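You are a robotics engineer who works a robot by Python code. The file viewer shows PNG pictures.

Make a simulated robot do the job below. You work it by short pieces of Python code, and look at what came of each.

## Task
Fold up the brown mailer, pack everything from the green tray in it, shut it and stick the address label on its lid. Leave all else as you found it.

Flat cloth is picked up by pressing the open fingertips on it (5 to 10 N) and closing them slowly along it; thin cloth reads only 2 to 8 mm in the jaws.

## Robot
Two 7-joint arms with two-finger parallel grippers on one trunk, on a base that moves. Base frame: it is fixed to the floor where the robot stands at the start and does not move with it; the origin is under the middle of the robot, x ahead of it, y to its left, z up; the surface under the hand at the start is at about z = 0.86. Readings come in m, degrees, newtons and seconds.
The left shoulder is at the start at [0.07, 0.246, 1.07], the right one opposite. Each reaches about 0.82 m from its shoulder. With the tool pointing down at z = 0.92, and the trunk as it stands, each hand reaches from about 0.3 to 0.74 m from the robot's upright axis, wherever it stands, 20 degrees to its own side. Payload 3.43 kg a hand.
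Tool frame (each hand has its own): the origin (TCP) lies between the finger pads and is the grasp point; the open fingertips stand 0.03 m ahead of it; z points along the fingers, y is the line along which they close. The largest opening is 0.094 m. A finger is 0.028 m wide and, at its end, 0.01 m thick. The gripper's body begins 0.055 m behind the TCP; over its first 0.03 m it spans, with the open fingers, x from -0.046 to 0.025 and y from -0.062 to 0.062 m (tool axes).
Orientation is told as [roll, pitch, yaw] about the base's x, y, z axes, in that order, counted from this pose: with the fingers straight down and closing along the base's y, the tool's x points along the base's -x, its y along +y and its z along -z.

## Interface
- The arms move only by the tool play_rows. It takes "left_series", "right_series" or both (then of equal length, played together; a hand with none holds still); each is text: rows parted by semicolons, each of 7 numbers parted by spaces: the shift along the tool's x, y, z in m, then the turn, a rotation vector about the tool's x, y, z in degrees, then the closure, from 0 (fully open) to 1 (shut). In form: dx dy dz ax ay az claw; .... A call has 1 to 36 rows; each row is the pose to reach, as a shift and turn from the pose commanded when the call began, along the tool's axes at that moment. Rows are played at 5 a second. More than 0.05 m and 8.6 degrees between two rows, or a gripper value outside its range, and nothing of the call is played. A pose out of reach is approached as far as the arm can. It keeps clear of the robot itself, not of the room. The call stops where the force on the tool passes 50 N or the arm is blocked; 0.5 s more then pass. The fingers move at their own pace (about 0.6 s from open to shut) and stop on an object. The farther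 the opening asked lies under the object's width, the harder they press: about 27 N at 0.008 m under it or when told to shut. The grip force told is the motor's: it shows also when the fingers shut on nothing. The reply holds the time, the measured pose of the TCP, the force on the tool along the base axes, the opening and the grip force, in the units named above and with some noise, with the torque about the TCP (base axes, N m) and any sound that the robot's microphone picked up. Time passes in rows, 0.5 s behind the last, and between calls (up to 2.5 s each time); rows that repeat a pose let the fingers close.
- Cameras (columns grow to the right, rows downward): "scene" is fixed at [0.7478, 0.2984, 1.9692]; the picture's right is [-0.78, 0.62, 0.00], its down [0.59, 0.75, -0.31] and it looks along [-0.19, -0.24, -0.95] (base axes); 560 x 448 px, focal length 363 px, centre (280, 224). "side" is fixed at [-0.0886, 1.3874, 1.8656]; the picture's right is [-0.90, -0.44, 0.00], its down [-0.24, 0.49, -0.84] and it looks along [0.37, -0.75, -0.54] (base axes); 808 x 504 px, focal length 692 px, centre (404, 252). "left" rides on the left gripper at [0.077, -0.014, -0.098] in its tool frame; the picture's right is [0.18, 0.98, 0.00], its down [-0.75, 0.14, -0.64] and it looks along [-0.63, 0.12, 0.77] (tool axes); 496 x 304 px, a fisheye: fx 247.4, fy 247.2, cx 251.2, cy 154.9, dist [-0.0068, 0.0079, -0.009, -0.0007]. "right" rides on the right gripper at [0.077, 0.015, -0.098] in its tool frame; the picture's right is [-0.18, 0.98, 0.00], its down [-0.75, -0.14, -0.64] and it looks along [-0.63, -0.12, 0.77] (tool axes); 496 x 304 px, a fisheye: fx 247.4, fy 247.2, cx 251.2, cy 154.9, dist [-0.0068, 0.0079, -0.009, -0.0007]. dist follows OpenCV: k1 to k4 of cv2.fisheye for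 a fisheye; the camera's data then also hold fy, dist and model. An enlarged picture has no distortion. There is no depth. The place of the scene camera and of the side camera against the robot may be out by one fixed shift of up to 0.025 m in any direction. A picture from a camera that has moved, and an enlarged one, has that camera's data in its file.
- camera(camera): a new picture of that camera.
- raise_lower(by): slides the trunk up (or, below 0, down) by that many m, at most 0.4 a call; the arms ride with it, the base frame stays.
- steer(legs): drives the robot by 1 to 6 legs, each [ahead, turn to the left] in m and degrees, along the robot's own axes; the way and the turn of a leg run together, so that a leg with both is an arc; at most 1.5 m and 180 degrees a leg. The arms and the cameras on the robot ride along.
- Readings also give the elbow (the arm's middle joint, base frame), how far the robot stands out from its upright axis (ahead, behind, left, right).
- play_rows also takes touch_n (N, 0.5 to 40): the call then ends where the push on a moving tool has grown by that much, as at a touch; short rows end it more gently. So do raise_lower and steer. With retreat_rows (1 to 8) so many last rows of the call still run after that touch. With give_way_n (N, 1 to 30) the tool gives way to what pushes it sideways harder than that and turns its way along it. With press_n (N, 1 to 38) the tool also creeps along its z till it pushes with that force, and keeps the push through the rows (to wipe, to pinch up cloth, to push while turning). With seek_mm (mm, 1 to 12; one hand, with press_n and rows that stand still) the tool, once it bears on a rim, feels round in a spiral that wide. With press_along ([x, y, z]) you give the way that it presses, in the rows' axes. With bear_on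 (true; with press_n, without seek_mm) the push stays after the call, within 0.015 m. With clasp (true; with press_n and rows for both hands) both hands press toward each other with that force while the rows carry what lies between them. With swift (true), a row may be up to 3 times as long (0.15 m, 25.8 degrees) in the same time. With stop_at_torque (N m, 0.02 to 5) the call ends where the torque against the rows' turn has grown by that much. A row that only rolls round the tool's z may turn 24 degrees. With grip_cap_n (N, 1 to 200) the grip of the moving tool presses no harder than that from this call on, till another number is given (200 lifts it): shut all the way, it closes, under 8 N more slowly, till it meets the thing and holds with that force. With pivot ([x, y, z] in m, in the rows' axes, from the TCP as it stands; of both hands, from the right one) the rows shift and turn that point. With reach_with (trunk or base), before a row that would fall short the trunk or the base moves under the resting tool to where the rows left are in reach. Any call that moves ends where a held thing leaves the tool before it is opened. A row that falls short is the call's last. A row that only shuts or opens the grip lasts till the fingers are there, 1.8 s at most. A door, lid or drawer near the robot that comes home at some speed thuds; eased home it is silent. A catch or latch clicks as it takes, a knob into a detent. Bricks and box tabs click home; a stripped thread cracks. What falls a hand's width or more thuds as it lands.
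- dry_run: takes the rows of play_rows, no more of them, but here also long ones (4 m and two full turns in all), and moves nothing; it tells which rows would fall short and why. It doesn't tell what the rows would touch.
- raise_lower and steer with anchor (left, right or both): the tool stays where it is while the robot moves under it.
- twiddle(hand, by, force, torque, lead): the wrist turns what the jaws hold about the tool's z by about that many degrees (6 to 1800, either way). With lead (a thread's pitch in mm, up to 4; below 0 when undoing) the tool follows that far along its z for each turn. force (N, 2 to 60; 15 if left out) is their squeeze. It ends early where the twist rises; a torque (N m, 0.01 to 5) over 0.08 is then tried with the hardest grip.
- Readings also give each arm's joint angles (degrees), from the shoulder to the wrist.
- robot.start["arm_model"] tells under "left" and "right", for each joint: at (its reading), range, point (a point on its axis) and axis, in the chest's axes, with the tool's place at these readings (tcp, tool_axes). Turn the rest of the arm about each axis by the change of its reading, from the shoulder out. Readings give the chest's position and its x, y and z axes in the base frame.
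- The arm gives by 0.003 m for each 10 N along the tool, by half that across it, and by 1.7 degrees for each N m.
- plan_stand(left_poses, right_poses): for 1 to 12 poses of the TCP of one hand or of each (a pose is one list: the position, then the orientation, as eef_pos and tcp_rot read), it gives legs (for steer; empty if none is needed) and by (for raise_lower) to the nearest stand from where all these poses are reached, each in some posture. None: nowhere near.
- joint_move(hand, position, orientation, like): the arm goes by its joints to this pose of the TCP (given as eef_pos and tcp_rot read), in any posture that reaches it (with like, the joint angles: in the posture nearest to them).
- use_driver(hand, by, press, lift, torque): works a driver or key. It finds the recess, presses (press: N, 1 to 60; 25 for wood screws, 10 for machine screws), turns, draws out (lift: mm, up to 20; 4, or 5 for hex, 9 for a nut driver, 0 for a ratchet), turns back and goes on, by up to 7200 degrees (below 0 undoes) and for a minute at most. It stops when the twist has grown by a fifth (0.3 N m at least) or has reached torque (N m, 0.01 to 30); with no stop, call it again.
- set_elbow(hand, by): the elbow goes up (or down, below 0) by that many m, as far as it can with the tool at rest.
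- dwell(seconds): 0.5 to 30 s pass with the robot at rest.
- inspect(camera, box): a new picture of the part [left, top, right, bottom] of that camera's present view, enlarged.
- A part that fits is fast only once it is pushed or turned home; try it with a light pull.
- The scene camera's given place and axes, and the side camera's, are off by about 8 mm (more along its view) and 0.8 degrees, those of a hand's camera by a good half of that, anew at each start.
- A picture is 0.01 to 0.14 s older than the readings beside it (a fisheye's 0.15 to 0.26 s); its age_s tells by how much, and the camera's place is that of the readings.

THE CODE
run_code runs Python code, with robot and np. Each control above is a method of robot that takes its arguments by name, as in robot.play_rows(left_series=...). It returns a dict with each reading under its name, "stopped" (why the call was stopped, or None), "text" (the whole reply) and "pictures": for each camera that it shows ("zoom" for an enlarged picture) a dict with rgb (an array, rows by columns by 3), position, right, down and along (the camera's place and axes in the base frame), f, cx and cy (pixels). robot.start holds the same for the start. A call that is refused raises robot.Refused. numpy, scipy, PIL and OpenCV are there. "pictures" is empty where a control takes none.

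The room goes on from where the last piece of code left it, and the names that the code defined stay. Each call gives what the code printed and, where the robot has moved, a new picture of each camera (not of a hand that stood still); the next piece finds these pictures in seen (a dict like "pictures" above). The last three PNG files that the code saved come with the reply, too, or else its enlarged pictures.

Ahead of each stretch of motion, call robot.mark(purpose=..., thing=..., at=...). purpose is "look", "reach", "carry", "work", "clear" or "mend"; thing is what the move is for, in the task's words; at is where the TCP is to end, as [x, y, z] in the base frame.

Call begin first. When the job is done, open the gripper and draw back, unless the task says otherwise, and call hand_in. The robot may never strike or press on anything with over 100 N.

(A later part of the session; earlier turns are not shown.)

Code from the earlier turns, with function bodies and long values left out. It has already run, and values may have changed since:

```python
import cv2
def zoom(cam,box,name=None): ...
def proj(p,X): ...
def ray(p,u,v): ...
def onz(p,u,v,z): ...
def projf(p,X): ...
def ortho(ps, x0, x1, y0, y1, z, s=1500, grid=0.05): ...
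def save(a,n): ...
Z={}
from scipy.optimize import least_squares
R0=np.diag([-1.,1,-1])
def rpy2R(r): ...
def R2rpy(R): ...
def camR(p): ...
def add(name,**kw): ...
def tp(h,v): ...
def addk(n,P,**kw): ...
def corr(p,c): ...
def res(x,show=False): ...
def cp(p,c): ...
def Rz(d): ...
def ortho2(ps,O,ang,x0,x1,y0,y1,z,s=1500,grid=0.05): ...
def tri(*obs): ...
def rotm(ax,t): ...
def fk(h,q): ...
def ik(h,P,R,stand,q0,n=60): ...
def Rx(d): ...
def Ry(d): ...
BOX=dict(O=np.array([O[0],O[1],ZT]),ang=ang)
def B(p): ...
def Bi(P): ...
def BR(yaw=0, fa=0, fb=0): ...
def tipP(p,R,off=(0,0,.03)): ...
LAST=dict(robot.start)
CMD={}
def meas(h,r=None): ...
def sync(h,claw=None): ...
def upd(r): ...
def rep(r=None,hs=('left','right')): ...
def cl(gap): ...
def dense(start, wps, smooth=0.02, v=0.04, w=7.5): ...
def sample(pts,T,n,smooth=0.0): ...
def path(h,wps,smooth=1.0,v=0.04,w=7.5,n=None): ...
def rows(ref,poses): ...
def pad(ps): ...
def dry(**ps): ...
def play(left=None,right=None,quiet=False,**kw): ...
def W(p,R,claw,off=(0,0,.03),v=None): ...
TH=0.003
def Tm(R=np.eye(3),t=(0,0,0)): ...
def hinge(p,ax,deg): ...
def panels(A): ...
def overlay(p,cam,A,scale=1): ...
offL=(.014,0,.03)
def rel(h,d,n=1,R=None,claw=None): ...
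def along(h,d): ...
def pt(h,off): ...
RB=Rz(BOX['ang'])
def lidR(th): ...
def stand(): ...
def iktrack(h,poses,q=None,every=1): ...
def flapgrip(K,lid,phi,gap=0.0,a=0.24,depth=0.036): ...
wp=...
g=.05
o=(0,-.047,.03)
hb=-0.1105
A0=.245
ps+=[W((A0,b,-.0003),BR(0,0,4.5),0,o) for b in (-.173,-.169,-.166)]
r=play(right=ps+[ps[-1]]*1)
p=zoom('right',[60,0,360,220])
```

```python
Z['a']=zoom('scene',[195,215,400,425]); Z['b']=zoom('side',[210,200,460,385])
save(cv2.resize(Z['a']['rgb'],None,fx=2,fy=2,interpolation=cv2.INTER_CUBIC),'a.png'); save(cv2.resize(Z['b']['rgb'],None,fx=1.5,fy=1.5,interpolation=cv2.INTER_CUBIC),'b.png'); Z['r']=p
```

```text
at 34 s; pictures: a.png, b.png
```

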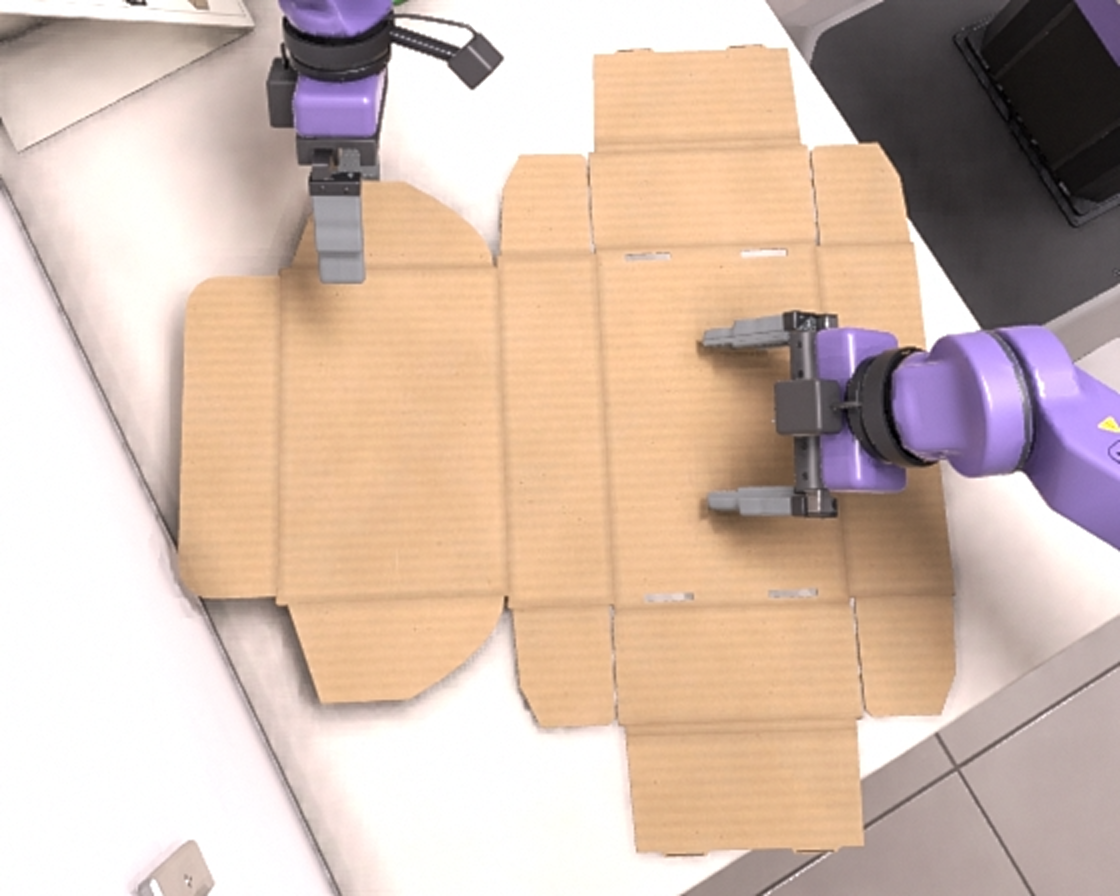

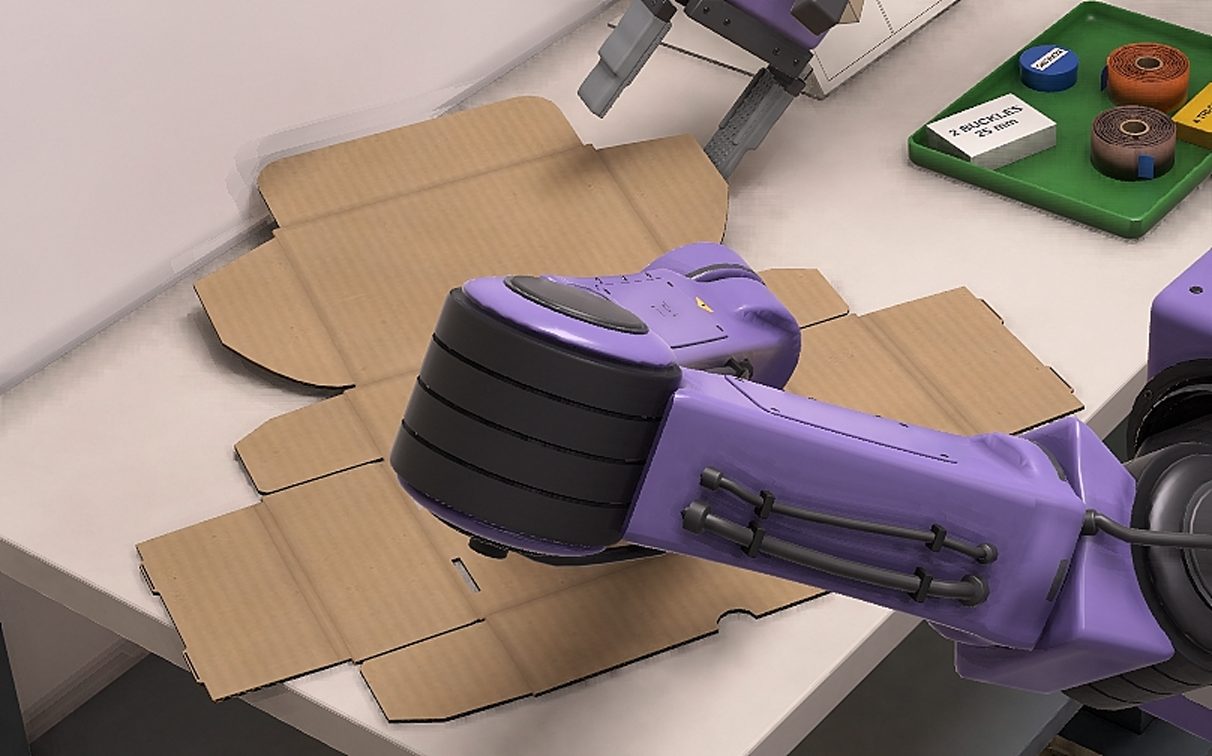

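```python
ANG={}
def fit(obs,free,pose=True,show=True):
    # obs: (pic,cam,scale,[(panel,a,b,u,v),...])
    O0=BOX['O'].copy();a0=BOX['ang']
    def setp(x):
        if pose: BOX['O']=O0+[x[0],x[1],0];BOX['ang']=a0+x[2]*100
        A=dict(ANG);A.update({k:ANG.get(k,0)+x[3+i]*100 for i,k in enumerate(free)});return A
    def f(x):
        A=setp(x);Pn=panels(A);r=[]
        for p,cam,s,L in obs:
            q=cp(p,cam)
            for n,a,b,u,v in L:
                X=B((Pn[n][0]@[a,b,TH*.7,1])[:3]);dist=np.linalg.norm(X-q['position'])
                r+=list((projf(q,X)-(np.array([u,v])+.5)/s)/q['f']*dist*1000)
        return np.r_[r,x*.3]
    s=least_squares(f,np.zeros(3+len(free)),loss='soft_l1',f_scale=1.5);ANG.update(setp(s.x))
    global RB;RB=Rz(BOX['ang'])
    print('O',BOX['O'],'ang %.2f'%BOX['ang'],{k:round(v,1) for k,v in ANG.items()})
    if show: print('res mm',np.linalg.norm(s.fun[:-len(s.x)].reshape(-1,2),axis=1).round(1))
fit([(Z['a'],'scene',2,[('IR',.071,-.262,594,55),('IR',-.071,-.262,787,49),('IL',.071,.262,637,852),('IL',-.071,.262,864,845),('base',.078,.117,612,606),('base',-.078,.117,853,599),('base',.078,-.117,596,251),('base',-.078,-.117,818,245),
 ('lid',.296,.108,277,604),('lid',.296,-.108,280,270),('dL',.269,.168,321,702),('dL',.212,.168,411,697),('dR',.212,-.168,401,182),('K',.146,.115,507,608),('K',.146,-.115,497,255)]),
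 (Z['b'],'side',1.5,[('IL',.071,.262,137,546),('IL',-.071,.262,214,697),('IR',.071,-.262,965,287),('lid',.296,.108,273,231),('lid',.296,-.108,591,144),('dL',.269,.168,194,285),('dL',.212,.168,223,343),('dR',.269,-.168,694,136),('dR',.212,-.168,728,183)]),
 (Z['r'],'right',2,[('dR',.269,-.168,562,710),('dR',.212,-.168,457,518),('lid',.296,-.108,722,668),('K',.146,-.115,503,110)])],['K','lid','dR','dL'])
print(pt('right',(0,-.047,.03)),pt('left',offL),panels(ANG)['dR'][1])
```

```text
O [0.6106 0.3173 0.86  ] ang -35.82 {'K': np.float64(9.0), 'lid': np.float64(-1.9), 'dR': np.float64(6.2), 'dL': np.float64(-2.7)}
res mm [1.1 2.4 0.1 0.3 1.  0.9 0.9 0.7 0.8 1.7 1.  1.7 2.5 2.7 1.5 1.  2.2 1.2 0.1 0.7 1.  0.6 1.2 2.  2.3 4.  1.2 1.3]
[ 0.2399 -0.164   0.0265] [-0.0112 -0.0014  0.0032] [[ 0.1479 -0.1078  0.0141]
 [ 0.1546 -0.1277  0.0171]
 [ 0.1762 -0.1486  0.0221]
 [ 0.2097 -0.1675  0.0283]
 [ 0.2662 -0.1675  0.0354]
 [ 0.2879 -0.1078  0.0316]]
at 34 s; pictures: none, as the robot has not moved
```

```python
def under(K,fb,s,g,roll=None,rr=.165,eb=-.1675):
    t=np.radians(K); E=np.array([.077+rr*np.cos(t)-.003*np.sin(t),eb,.0015+rr*np.sin(t)+.003*np.cos(t)])
    Rl=Ry(-(K if roll is None else roll))@Rx(fb)@R0
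    return W(E+s*Rl[:,2],RB@Rl,cl(g),(0,-g/2,.03))
wp=[under(11,47,.005,.094,3),under(14,53,.007,.094,7),under(17,59,.012,.094,12),under(20,64,.020,.094,17),under(24,68,.030,.088,22),under(29,70,.038,.075),under(35,70,.042,.06),under(41,70,.042,.045),under(47,70,.042,.04)]
ps=path('right',wp,smooth=.5,w=7); print(len(ps)); iktrack('right',ps,every=3)
robot.mark(purpose='work',thing='brown mailer (raise back wall and lid)',at=list(ps[-1][0]))
d=robot.dry_run(right_series=rows(CMD['right'],ps)); print(d['text'])
if 'every row' in d['text']:
    r=play(right=ps); print(r['left_ft_force'])
    p=zoom('side',[210,130,460,385]); save(overlay(p,'side',dict(K=47,dR=6),1.5),'a.png')
```

```text
9
0 [115  39  55  87 -27 -38  52] err 0.0001 elbow [ 0.06 -0.57  0.3 ] wrist [ 0.23 -0.29  0.22]
3 [108  51  64  99 -35 -20  33] err 0.0002 elbow [ 0.06 -0.62  0.26] wrist [ 0.2  -0.33  0.19]
6 [103  54  68 106 -46  -5  17] err 0.0001 elbow [ 0.05 -0.63  0.24] wrist [ 0.16 -0.33  0.17]
8 [120  51  51 114 -51  10  10] err 0.0001 elbow [ 0.04 -0.63  0.29] wrist [ 0.13 -0.33  0.18]
every row is in reach
t 36.3 stopped None
  right tcp [0.6695 0.0898 0.9939] tip(box) [ 0.1885 -0.1218  0.1269] F(box) [ 2.1 -2.4 -0.5] gap 0.0409 grip 1.3 q [118  52  52 113 -50   9   8]
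  > right joints allow a turn about the tool's z of: [330.0, -220.0]
[3.1, 3.3, 12.7]
at 36 s; pictures: scene, right, side, a.png
```

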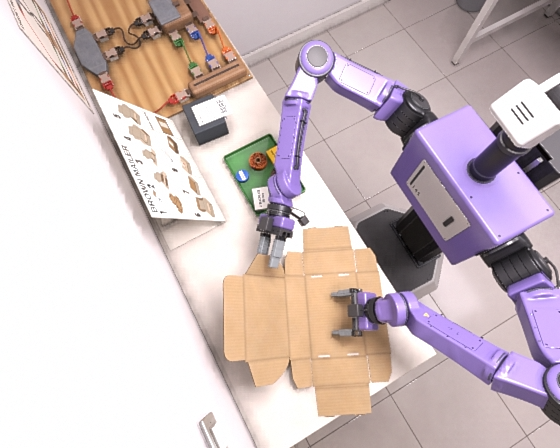

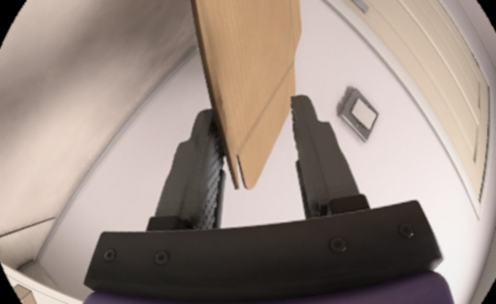

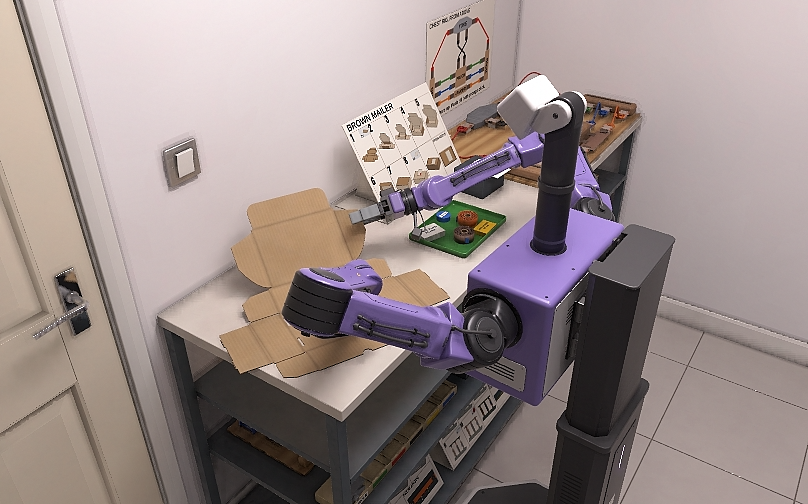

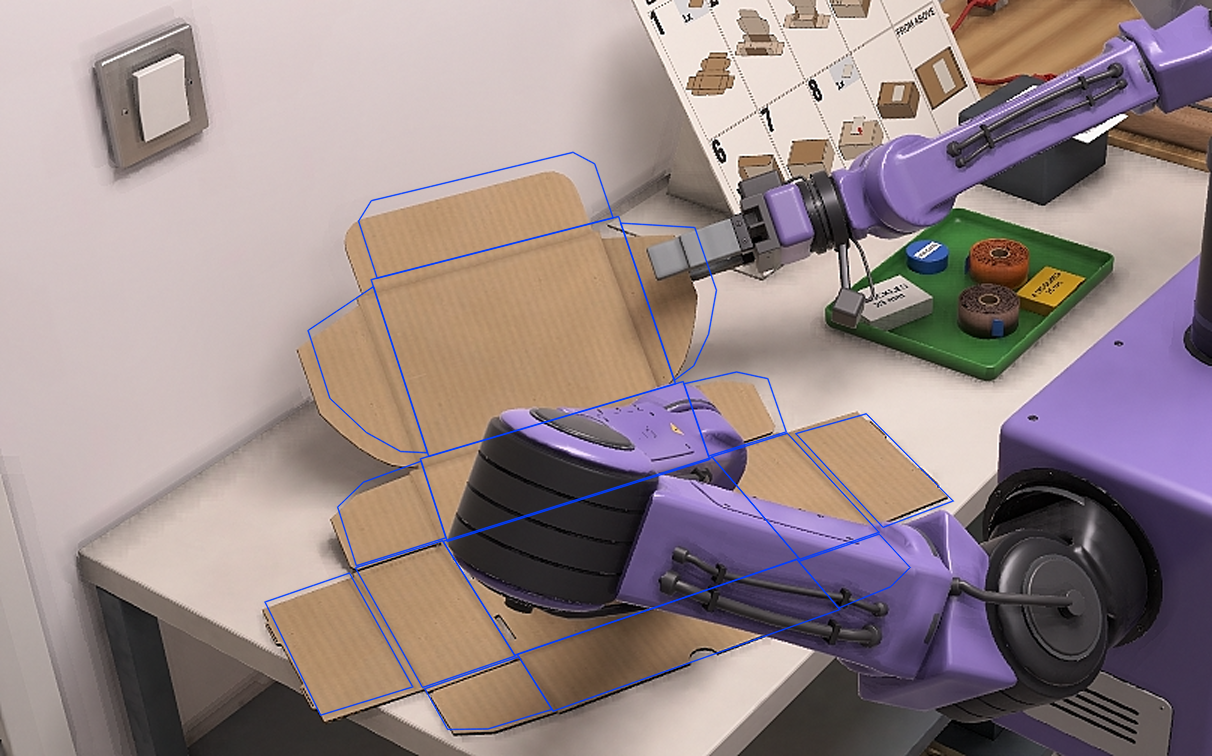

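```python
def shots(sb=[195,215,400,425],db=[210,150,460,385]):
    Z['a']=zoom('scene',sb); Z['b']=zoom('side',db)
    save(cv2.resize(Z['a']['rgb'],None,fx=2,fy=2,interpolation=cv2.INTER_CUBIC),'a.png'); save(cv2.resize(Z['b']['rgb'],None,fx=1.5,fy=1.5,interpolation=cv2.INTER_CUBIC),'b.png')
def hand(h,box=[100,0,400,230],n='c.png'):
    Z[h[0]]=zoom(h,box); save(cv2.resize(Z[h[0]]['rgb'],None,fx=2,fy=2,interpolation=cv2.INTER_CUBIC),n)
shots(); hand('right')
```

```text
at 36 s; pictures: a.png, b.png, c.png
```

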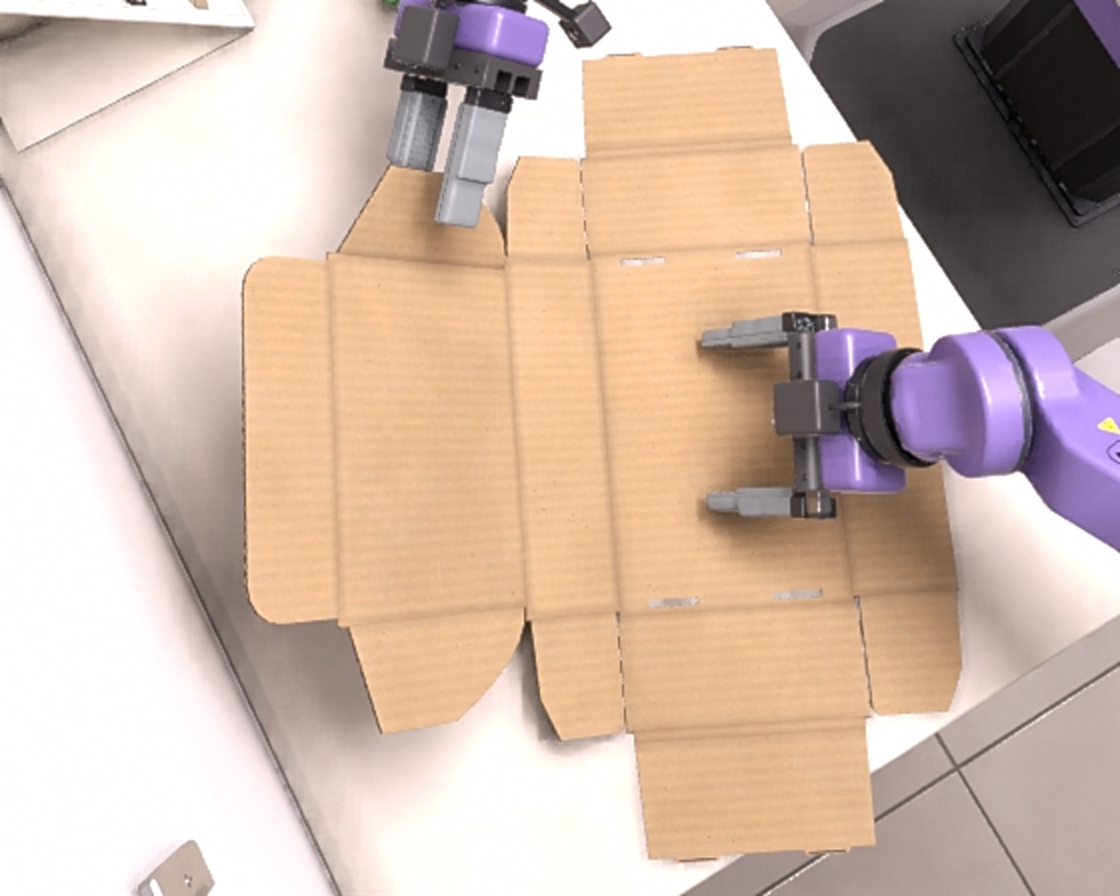

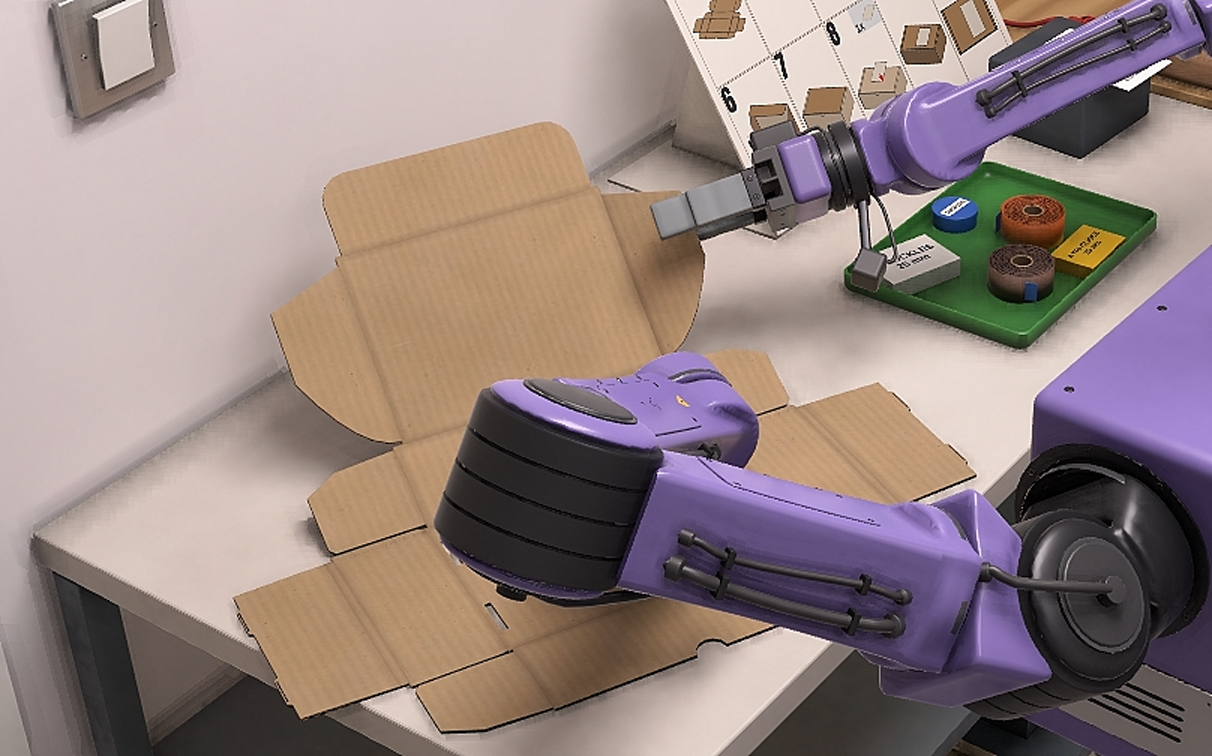

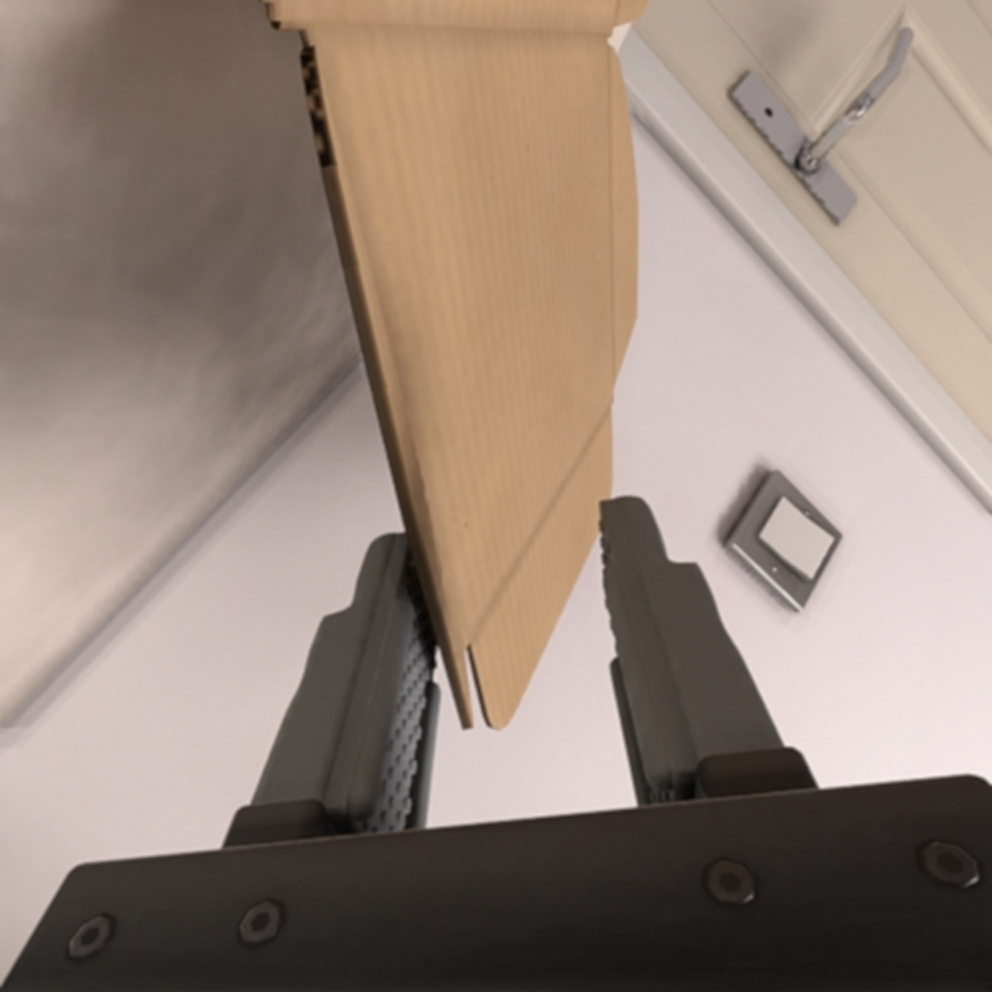

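```python
ANG.update(K=42,dR=20)
fit([(Z['a'],'scene',2,[('IR',.071,-.262,583,61),('IR',-.071,-.262,776,49),('IL',.071,.262,648,858),('IL',-.071,.262,875,844),('base',.078,.117,618,612),('base',-.078,.117,857,597),('base',.078,-.117,589,256),('base',-.078,-.117,811,243),
 ('lid',.296,.108,338,626),('lid',.296,-.108,327,254),('dL',.269,.168,382,732),('dL',.212,.168,459,719),('dR',.269,-.168,390,167),('K',.146,.115,528,620),('K',.146,-.115,506,256)]),
 (Z['b'],'side',1.5,[('IL',.071,.262,233,598),('IL',-.071,.262,303,715),('IR',.071,-.262,878,383),('lid',.296,.108,336,260),('lid',.296,-.108,597,186),('dL',.269,.168,271,315),('dL',.212,.168,297,385),('dR',.212,-.168,704,257),('eKL',.128,.188,307,498)]),
 (Z['r'],'right',2,[('dR',.269,-.168,470,726)])],['K','lid','dR','dL'])
print(pt('right',(0,-.0205,.03)),pt('left',offL),panels(ANG)['dR'][1])
r=robot.dwell(seconds=0.5) if False else None
```

```text
O [0.6118 0.3182 0.86  ] ang -34.10 {'K': np.float64(27.8), 'lid': np.float64(15.5), 'dR': np.float64(32.0), 'dL': np.float64(3.7)}
res mm [1.7 2.3 0.9 0.5 0.3 0.7 0.9 0.6 0.4 0.9 1.4 1.7 0.4 1.7 1.8 0.9 3.  1.4 0.3 1.5 1.3 0.6 1.5 0.7 0.3]
[ 0.198  -0.1363  0.1138] [-0.0098 -0.0031  0.0032] [[ 0.1393 -0.1072  0.0367]
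 [ 0.1371 -0.1242  0.0492]
 [ 0.1455 -0.142   0.0724]
 [ 0.1633 -0.1581  0.1031]
 [ 0.2048 -0.1581  0.1422]
 [ 0.2419 -0.1072  0.1335]]
at 36 s; pictures: none, as the robot has not moved
```

```python
M=panels(ANG)['dR'][0]; loc=(np.linalg.inv(M)@np.r_[pt('right',(0,-.0205,.03)),1])[:3]; print(loc)
aG=loc[0]; dG=max(0.026,loc[1]+.168)
fg=lambda K,l,f,g=0.0:flapgrip(K,l,f,g,aG,dG)
p1=path('right',[fg(33,14,24,.015),fg(35,14,24,0)],n=3)+[fg(35,14,24,0)]
p2=[fg(K,np.interp(K,[35,80,112],[14,5,2]),np.interp(K,[35,112],[24,-22])) for K in np.linspace(35,112,15)[1:]]
p3=[p2[-1]]+[fg(K,l,f) for K,l,f in [(107,1,-17),(101,0,-11),(95,0,-5),(90,0,0),(88,0,0)]]+[fg(88,0,0,.03),fg(88,0,0,.05)]
ps=p1+p2+p3; iktrack('right',ps,every=4)
d=robot.dry_run(right_series=rows(CMD['right'],ps)); print(d['text'])
robot.mark(purpose='work',thing='brown mailer (raise back wall and lid)',at=list(ps[-1][0]))
if 'every row' in d['text']:
    r=play(right=p1+p2+[p2[-1]]); print(r['left_ft_force'],r['right_wrist_torque']); shots(db=[210,130,460,385]); hand('right')
```

```text
[ 0.2445 -0.141   0.001 ]
0 [121  51  49 113 -48   9   8] err 0.0001 elbow [ 0.02 -0.64  0.3 ] wrist [ 0.12 -0.34  0.18]
4 [120  54  51 116 -54  10   4] err 0.0001 elbow [ 0.02 -0.65  0.29] wrist [ 0.12 -0.34  0.18]
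8 [ 105   62   65  118 -115   13   38] err 0.0001 elbow [ 0.01 -0.67  0.24] wrist [ 0.11 -0.36  0.17]
12 [ 114   60   56  118 -140   28   38] err 0.0000 elbow [ 0.01 -0.67  0.26] wrist [ 0.11 -0.36  0.17]
16 [ 121   56   51  119 -159   35   36] err 0.0000 elbow [ 0.01 -0.66  0.29] wrist [ 0.1  -0.35  0.19]
20 [ 116   60   55  122 -148   28   34] err 0.0002 elbow [ 0.01 -0.67  0.27] wrist [ 0.09 -0.36  0.18]
24 [ 105   64   66  124 -128   17   30] err 0.0001 elbow [ 0.01 -0.68  0.24] wrist [ 0.08 -0.36  0.17]
25 [ 105   64   66  124 -128   17   30] err 0.0001 elbow [ 0.01 -0.68  0.24] wrist [ 0.08 -0.36  0.17]
every row is in reach
t 40.5 stopped None
  right tcp [0.546  0.1598 1.0245] tip(box) [ 0.024  -0.1402  0.1599] F(box) [ 2.1 -5.7 -2.4] gap 0.0066 grip 27.1 q [ 133   48   38  119 -150   41   23]
  > right joints allow a turn about the tool's z of: [190.0, -210.0]
[1.5, 3.7, 10.4] [-0.09, -0.06, -0.05]
at 40 s; pictures: scene, right, side, a.png, b.png, c.png
```

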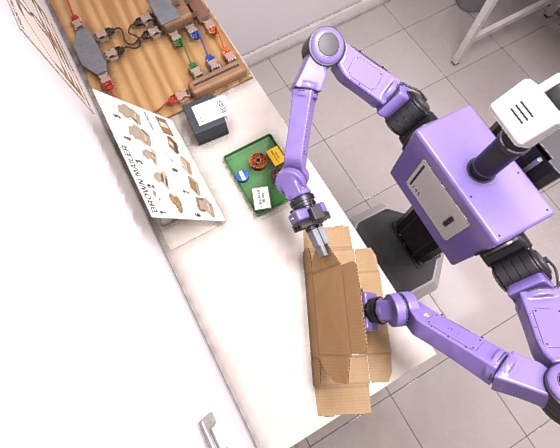

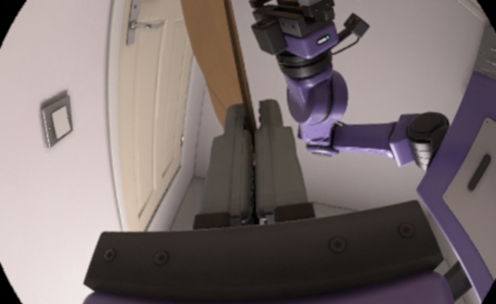

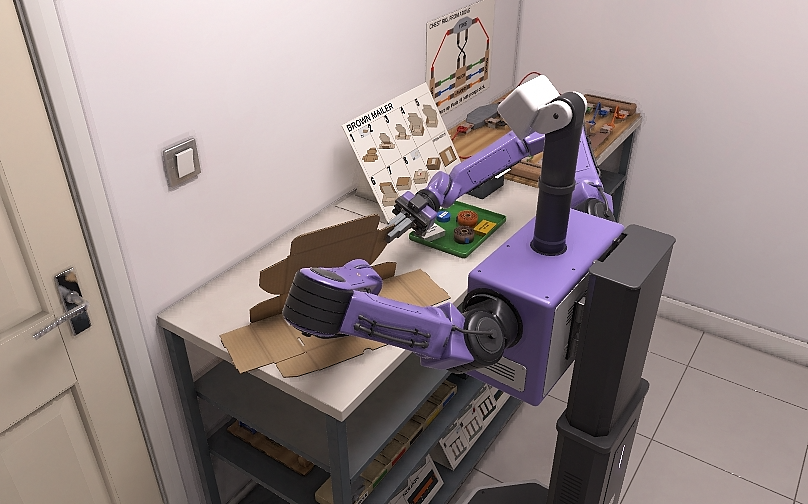

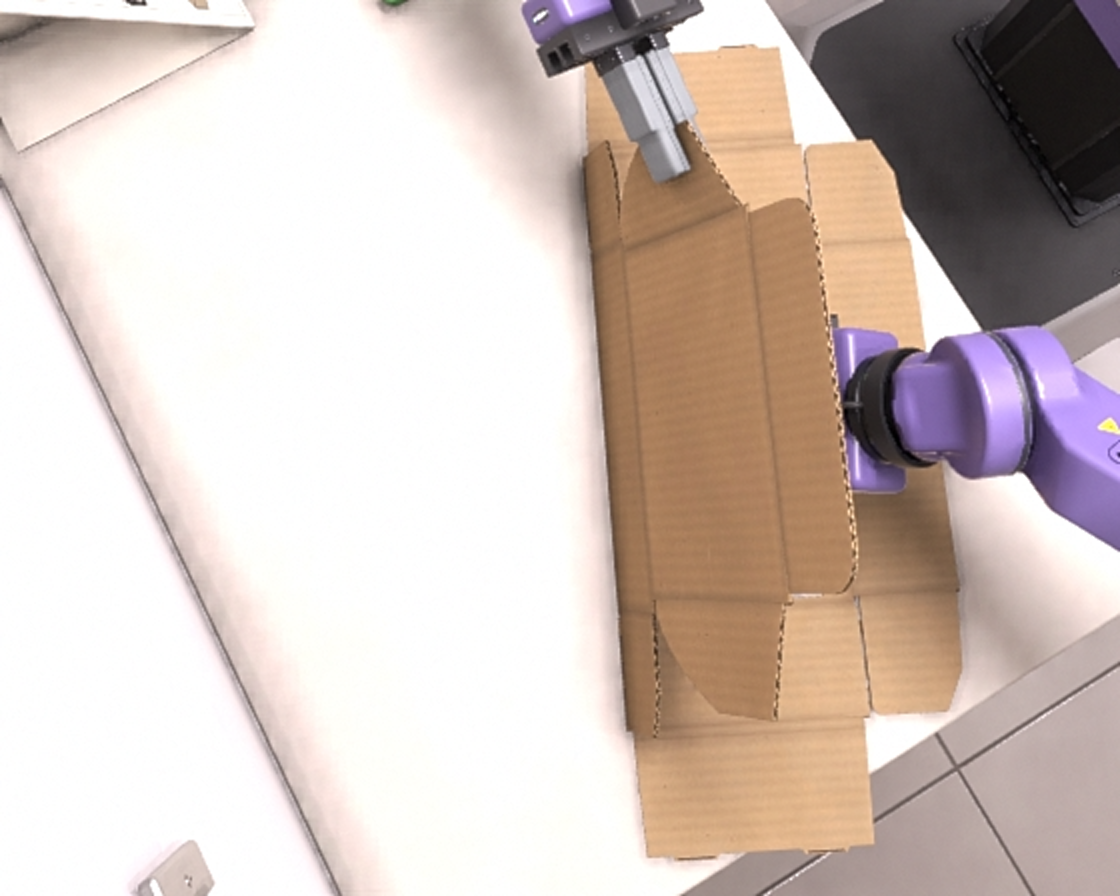

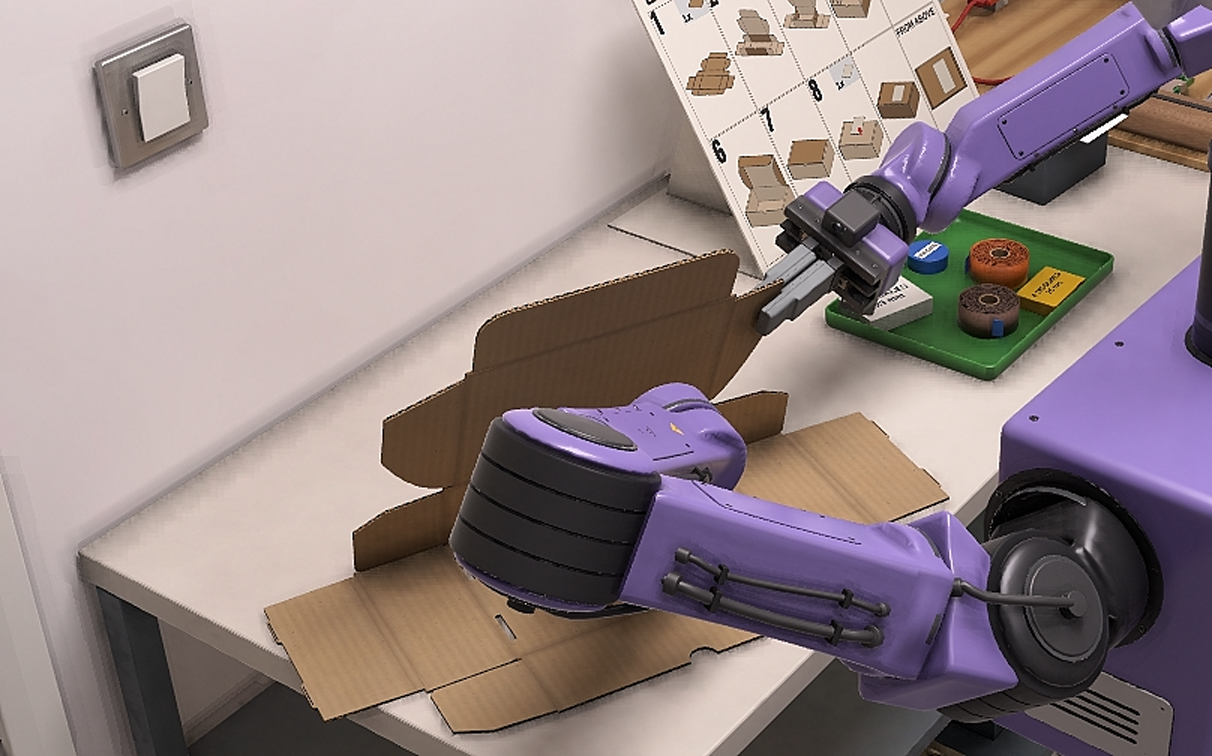

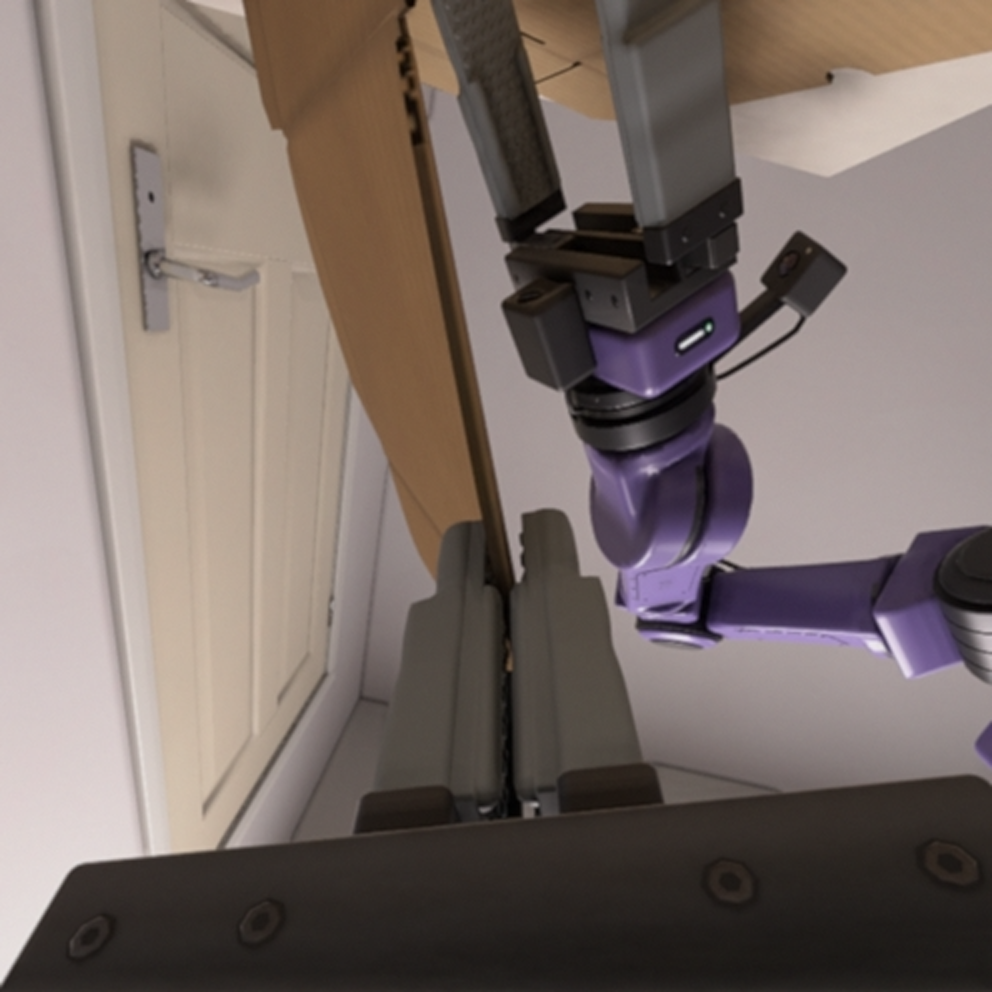

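```python
ANG.update(K=105,lid=12,dR=-10,dL=0)
fit([(Z['a'],'scene',2,[('IR',-.071,-.262,779,48),('IL',.071,.262,647,857),('IL',-.071,.262,873,844),('base',-.078,.117,857,597),('F',-.146,.116,958,591),('F',-.146,-.116,909,238),
 ('lid',.296,.108,789,603),('lid',.296,-.108,747,205),('dL',.269,.168,776,719),('dL',.212,.168,718,712),('K',.146,.115,655,613),('K',.146,-.115,620,243),('eKL',.128,.188,655,736),('eKR',.128,-.188,608,141)]),
 (Z['b'],'side',1.5,[('IL',.071,.262,264,608),('IL',-.071,.262,324,718),('IR',.071,-.262,861,412),('lid',.296,.108,466,374),('lid',.296,-.108,739,296),('dL',.269,.168,384,417),('dL',.212,.168,382,460),('eKL',.128,.188,353,531),('eKR',.128,-.188,786,393),('dR',.269,-.168,783,281)])],['K','lid','dR','dL','eKL','eKR'])
P,R=meas('right'); M=panels(ANG)['dR'][0]; print((np.linalg.inv(M)@np.r_[pt('right',(0,0,.03)),1])[:3]); print(M[:3,:3].T@RB.T@R)
```

```text
O [0.6115 0.3176 0.86  ] ang -34.40 {'K': np.float64(103.8), 'lid': np.float64(11.1), 'dR': np.float64(-16.9), 'dL': np.float64(-0.2), 'eKL': np.float64(0.5), 'eKR': np.float64(1.1)}
res mm [1.6 0.6 0.5 1.4 1.1 0.7 1.2 0.8 1.8 0.7 2.  2.3 0.7 1.2 0.3 1.6 1.9 0.7 2.9 1.9 2.  0.6 1.6 2.3]
[ 0.244  -0.1398  0.0049]
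[[-0.9999  0.0088  0.0067]
 [ 0.0059 -0.0913  0.9958]
 [ 0.0094  0.9958  0.0912]]
at 40 s; pictures: none, as the robot has not moved
```

```python
ps=[fg(K,l,f) for K,l,f in [(116,0,-20),(121,-2,-18),(122,-3,-18),(122,-3,-18),(116,-2,-14),(109,-1,-10),(102,0,-6),(96,0,-2),(91,0,0),(88,0,0)]]+[fg(87,0,0,.03),fg(87,0,0,.055)]
d=robot.dry_run(right_series=rows(CMD['right'],ps)); print(d['text'])
if 'every row' in d['text']:
    r=play(right=ps); print(r['left_ft_force'],r['right_wrist_torque']); shots(db=[210,130,460,385]); hand('right')
```

```text
every row is in reach
t 43.6 stopped None
  right tcp [0.5877 0.1282 1.0283] tip(box) [ 0.0874 -0.1397  0.1683] F(box) [ 0.2 -0.3 -0.1] gap 0.0556 grip 0.2 q [ 124   58   46  123 -112   27   17]
  > right joints allow a turn about the tool's z of: [160.0, -230.0]
[0.8, 2.3, 11.4] [-0.01, 0.03, 0.01]
at 44 s; pictures: scene, right, side, a.png, b.png, c.png
```

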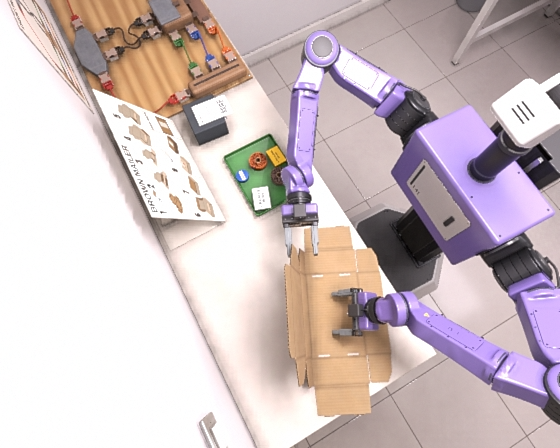

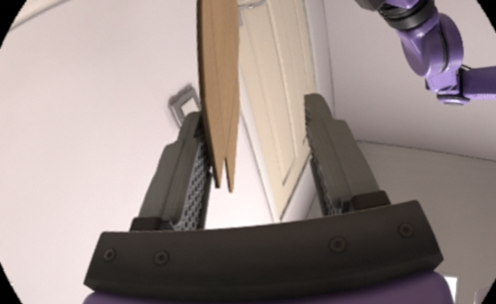

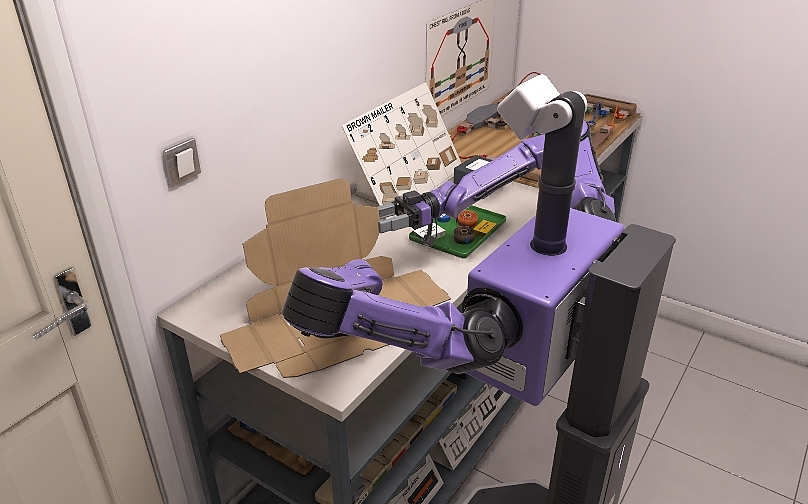

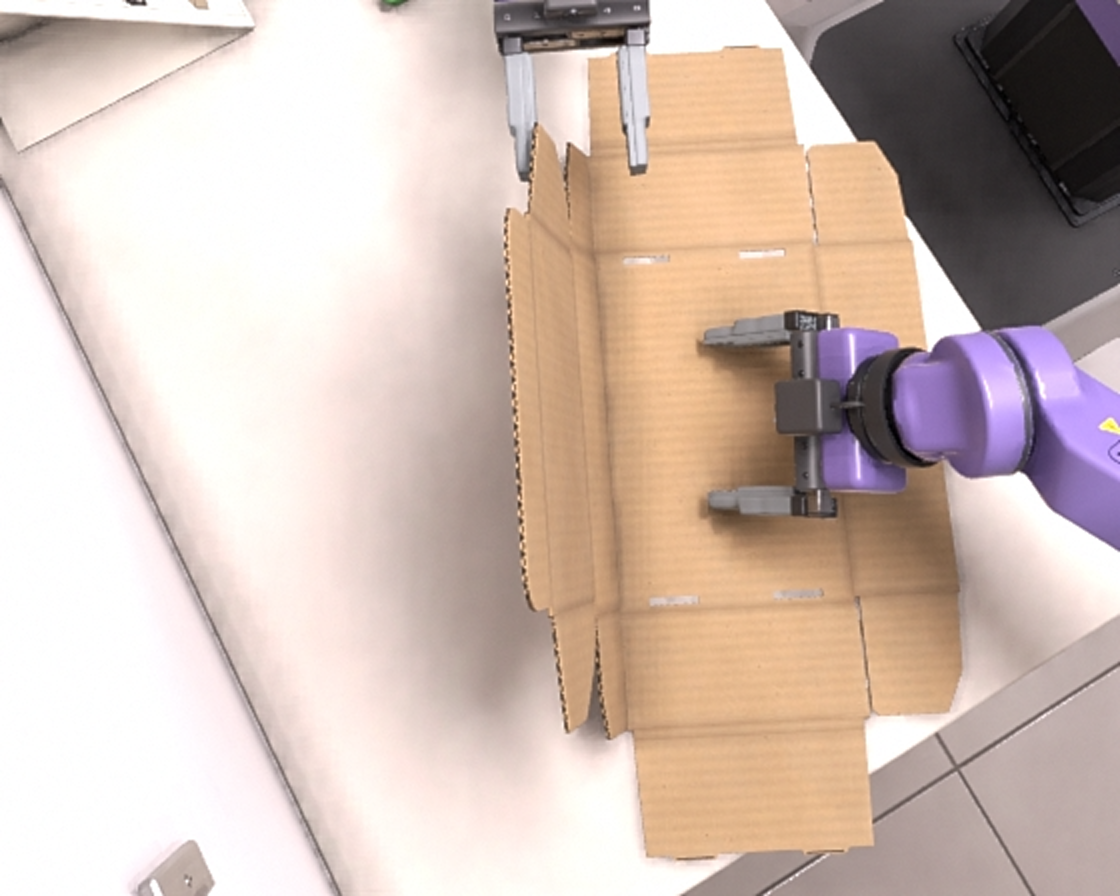

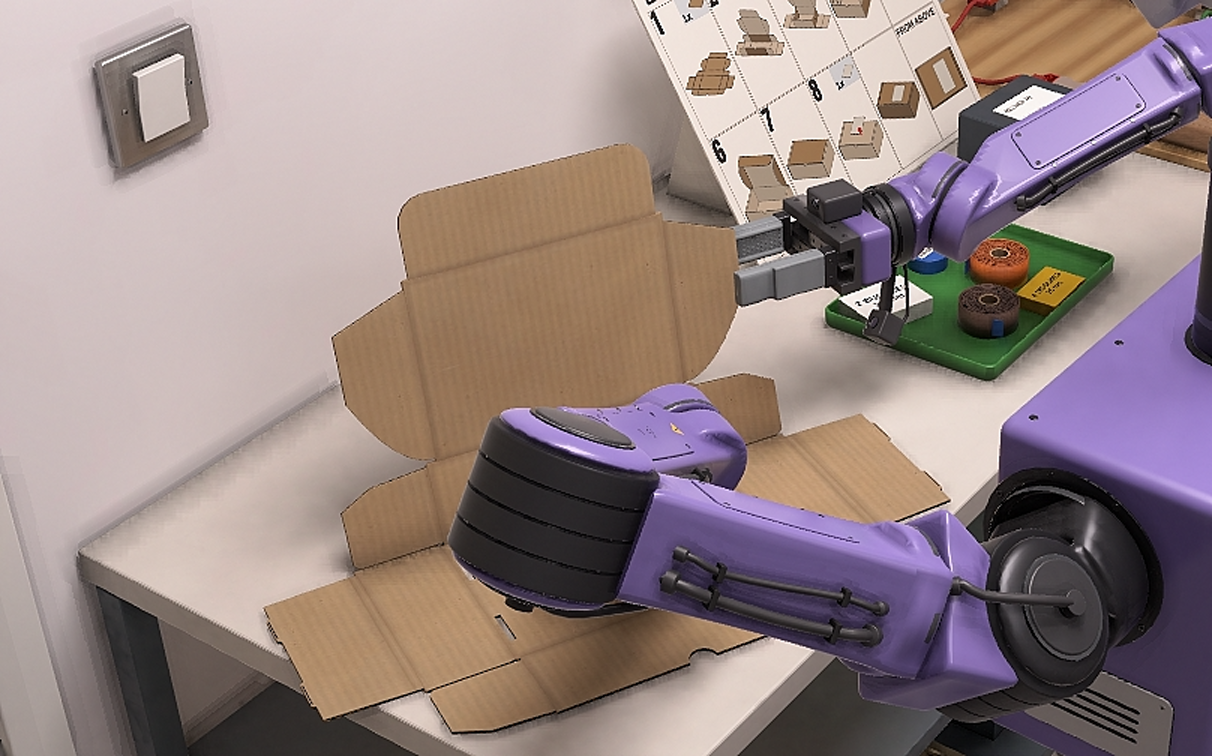

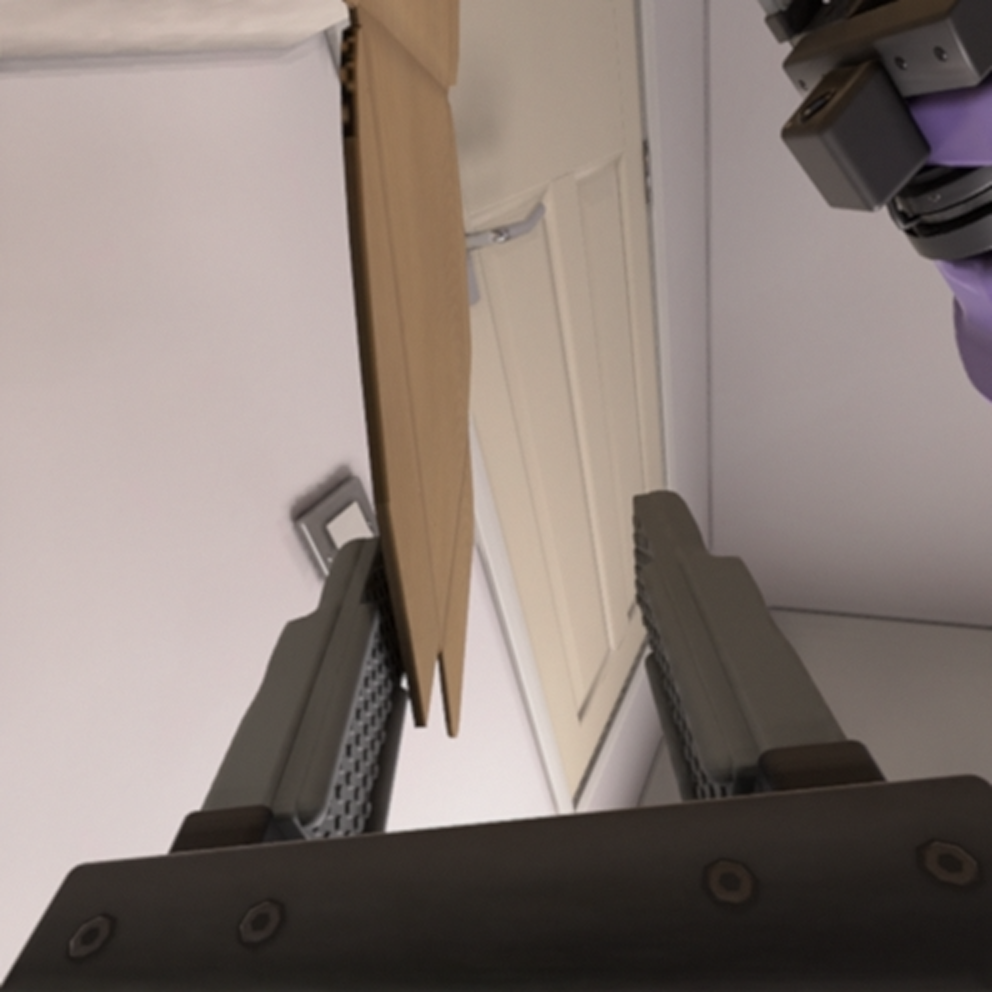

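```python
ps=[fg(88,0,0,.025),fg(90,0,0,0),fg(93,0,0)]+[fg(K,l,f) for K,l,f in [(100,0,-2),(107,-1,-4),(114,-2,-6),(121,-3,-8),(127,-4,-9),(132,-5,-9),(134,-6,-9),(134,-6,-9),(134,-6,-9),(128,-5,-7),(121,-4,-5),(114,-3,-3),(107,-2,-1),(100,-1,0),(94,0,0),(89,0,0)]]+[fg(87,0,0,.035),fg(86,0,0,.07)]
iktrack('right',ps,every=4)
d=robot.dry_run(right_series=rows(CMD['right'],ps)); print(d['text'])
if 'every row' in d['text']:
    r=play(right=ps); print(r['left_ft_force'],r['right_wrist_torque']); shots(db=[210,130,460,385]); hand('right')
```

```text
0 [ 123   58   46  124 -112   26   15] err 0.0002 elbow [ 0.01 -0.67  0.29] wrist [ 0.08 -0.36  0.17]
4 [ 120   61   50  131 -111   22   -4] err 0.0001 elbow [ 0.01 -0.68  0.27] wrist [ 0.05 -0.36  0.17]
8 [ 109   64   59  138 -103   11  -34] err 0.0002 elbow [ 0.01 -0.68  0.24] wrist [ 0.   -0.36  0.16]
12 [ 107   65   61  137 -100   12  -34] err 0.0002 elbow [ 0.01 -0.68  0.24] wrist [ 0.01 -0.36  0.16]
16 [ 112   64   58  130 -103   18   -5] err 0.0001 elbow [ 0.01 -0.68  0.25] wrist [ 0.05 -0.36  0.17]
20 [ 120   60   50  123 -116   25   21] err 0.0000 elbow [ 0.01 -0.67  0.28] wrist [ 0.09 -0.36  0.17]
every row is in reach
t 48.2 stopped None
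  right tcp [0.5885 0.1253 1.0291] tip(box) [ 0.0897 -0.1417  0.169 ] F(box) [-0.2  0.2 -0.9] gap 0.0703 grip 0.2 q [ 120   60   49  123 -116   24   22]
  > right joints allow a turn about the tool's z of: [160.0, -240.0]
[-2.9, 0.5, 11.2] [-0.02, 0.01, -0.04]
at 48 s; pictures: scene, right, side, a.png, b.png, c.png
```

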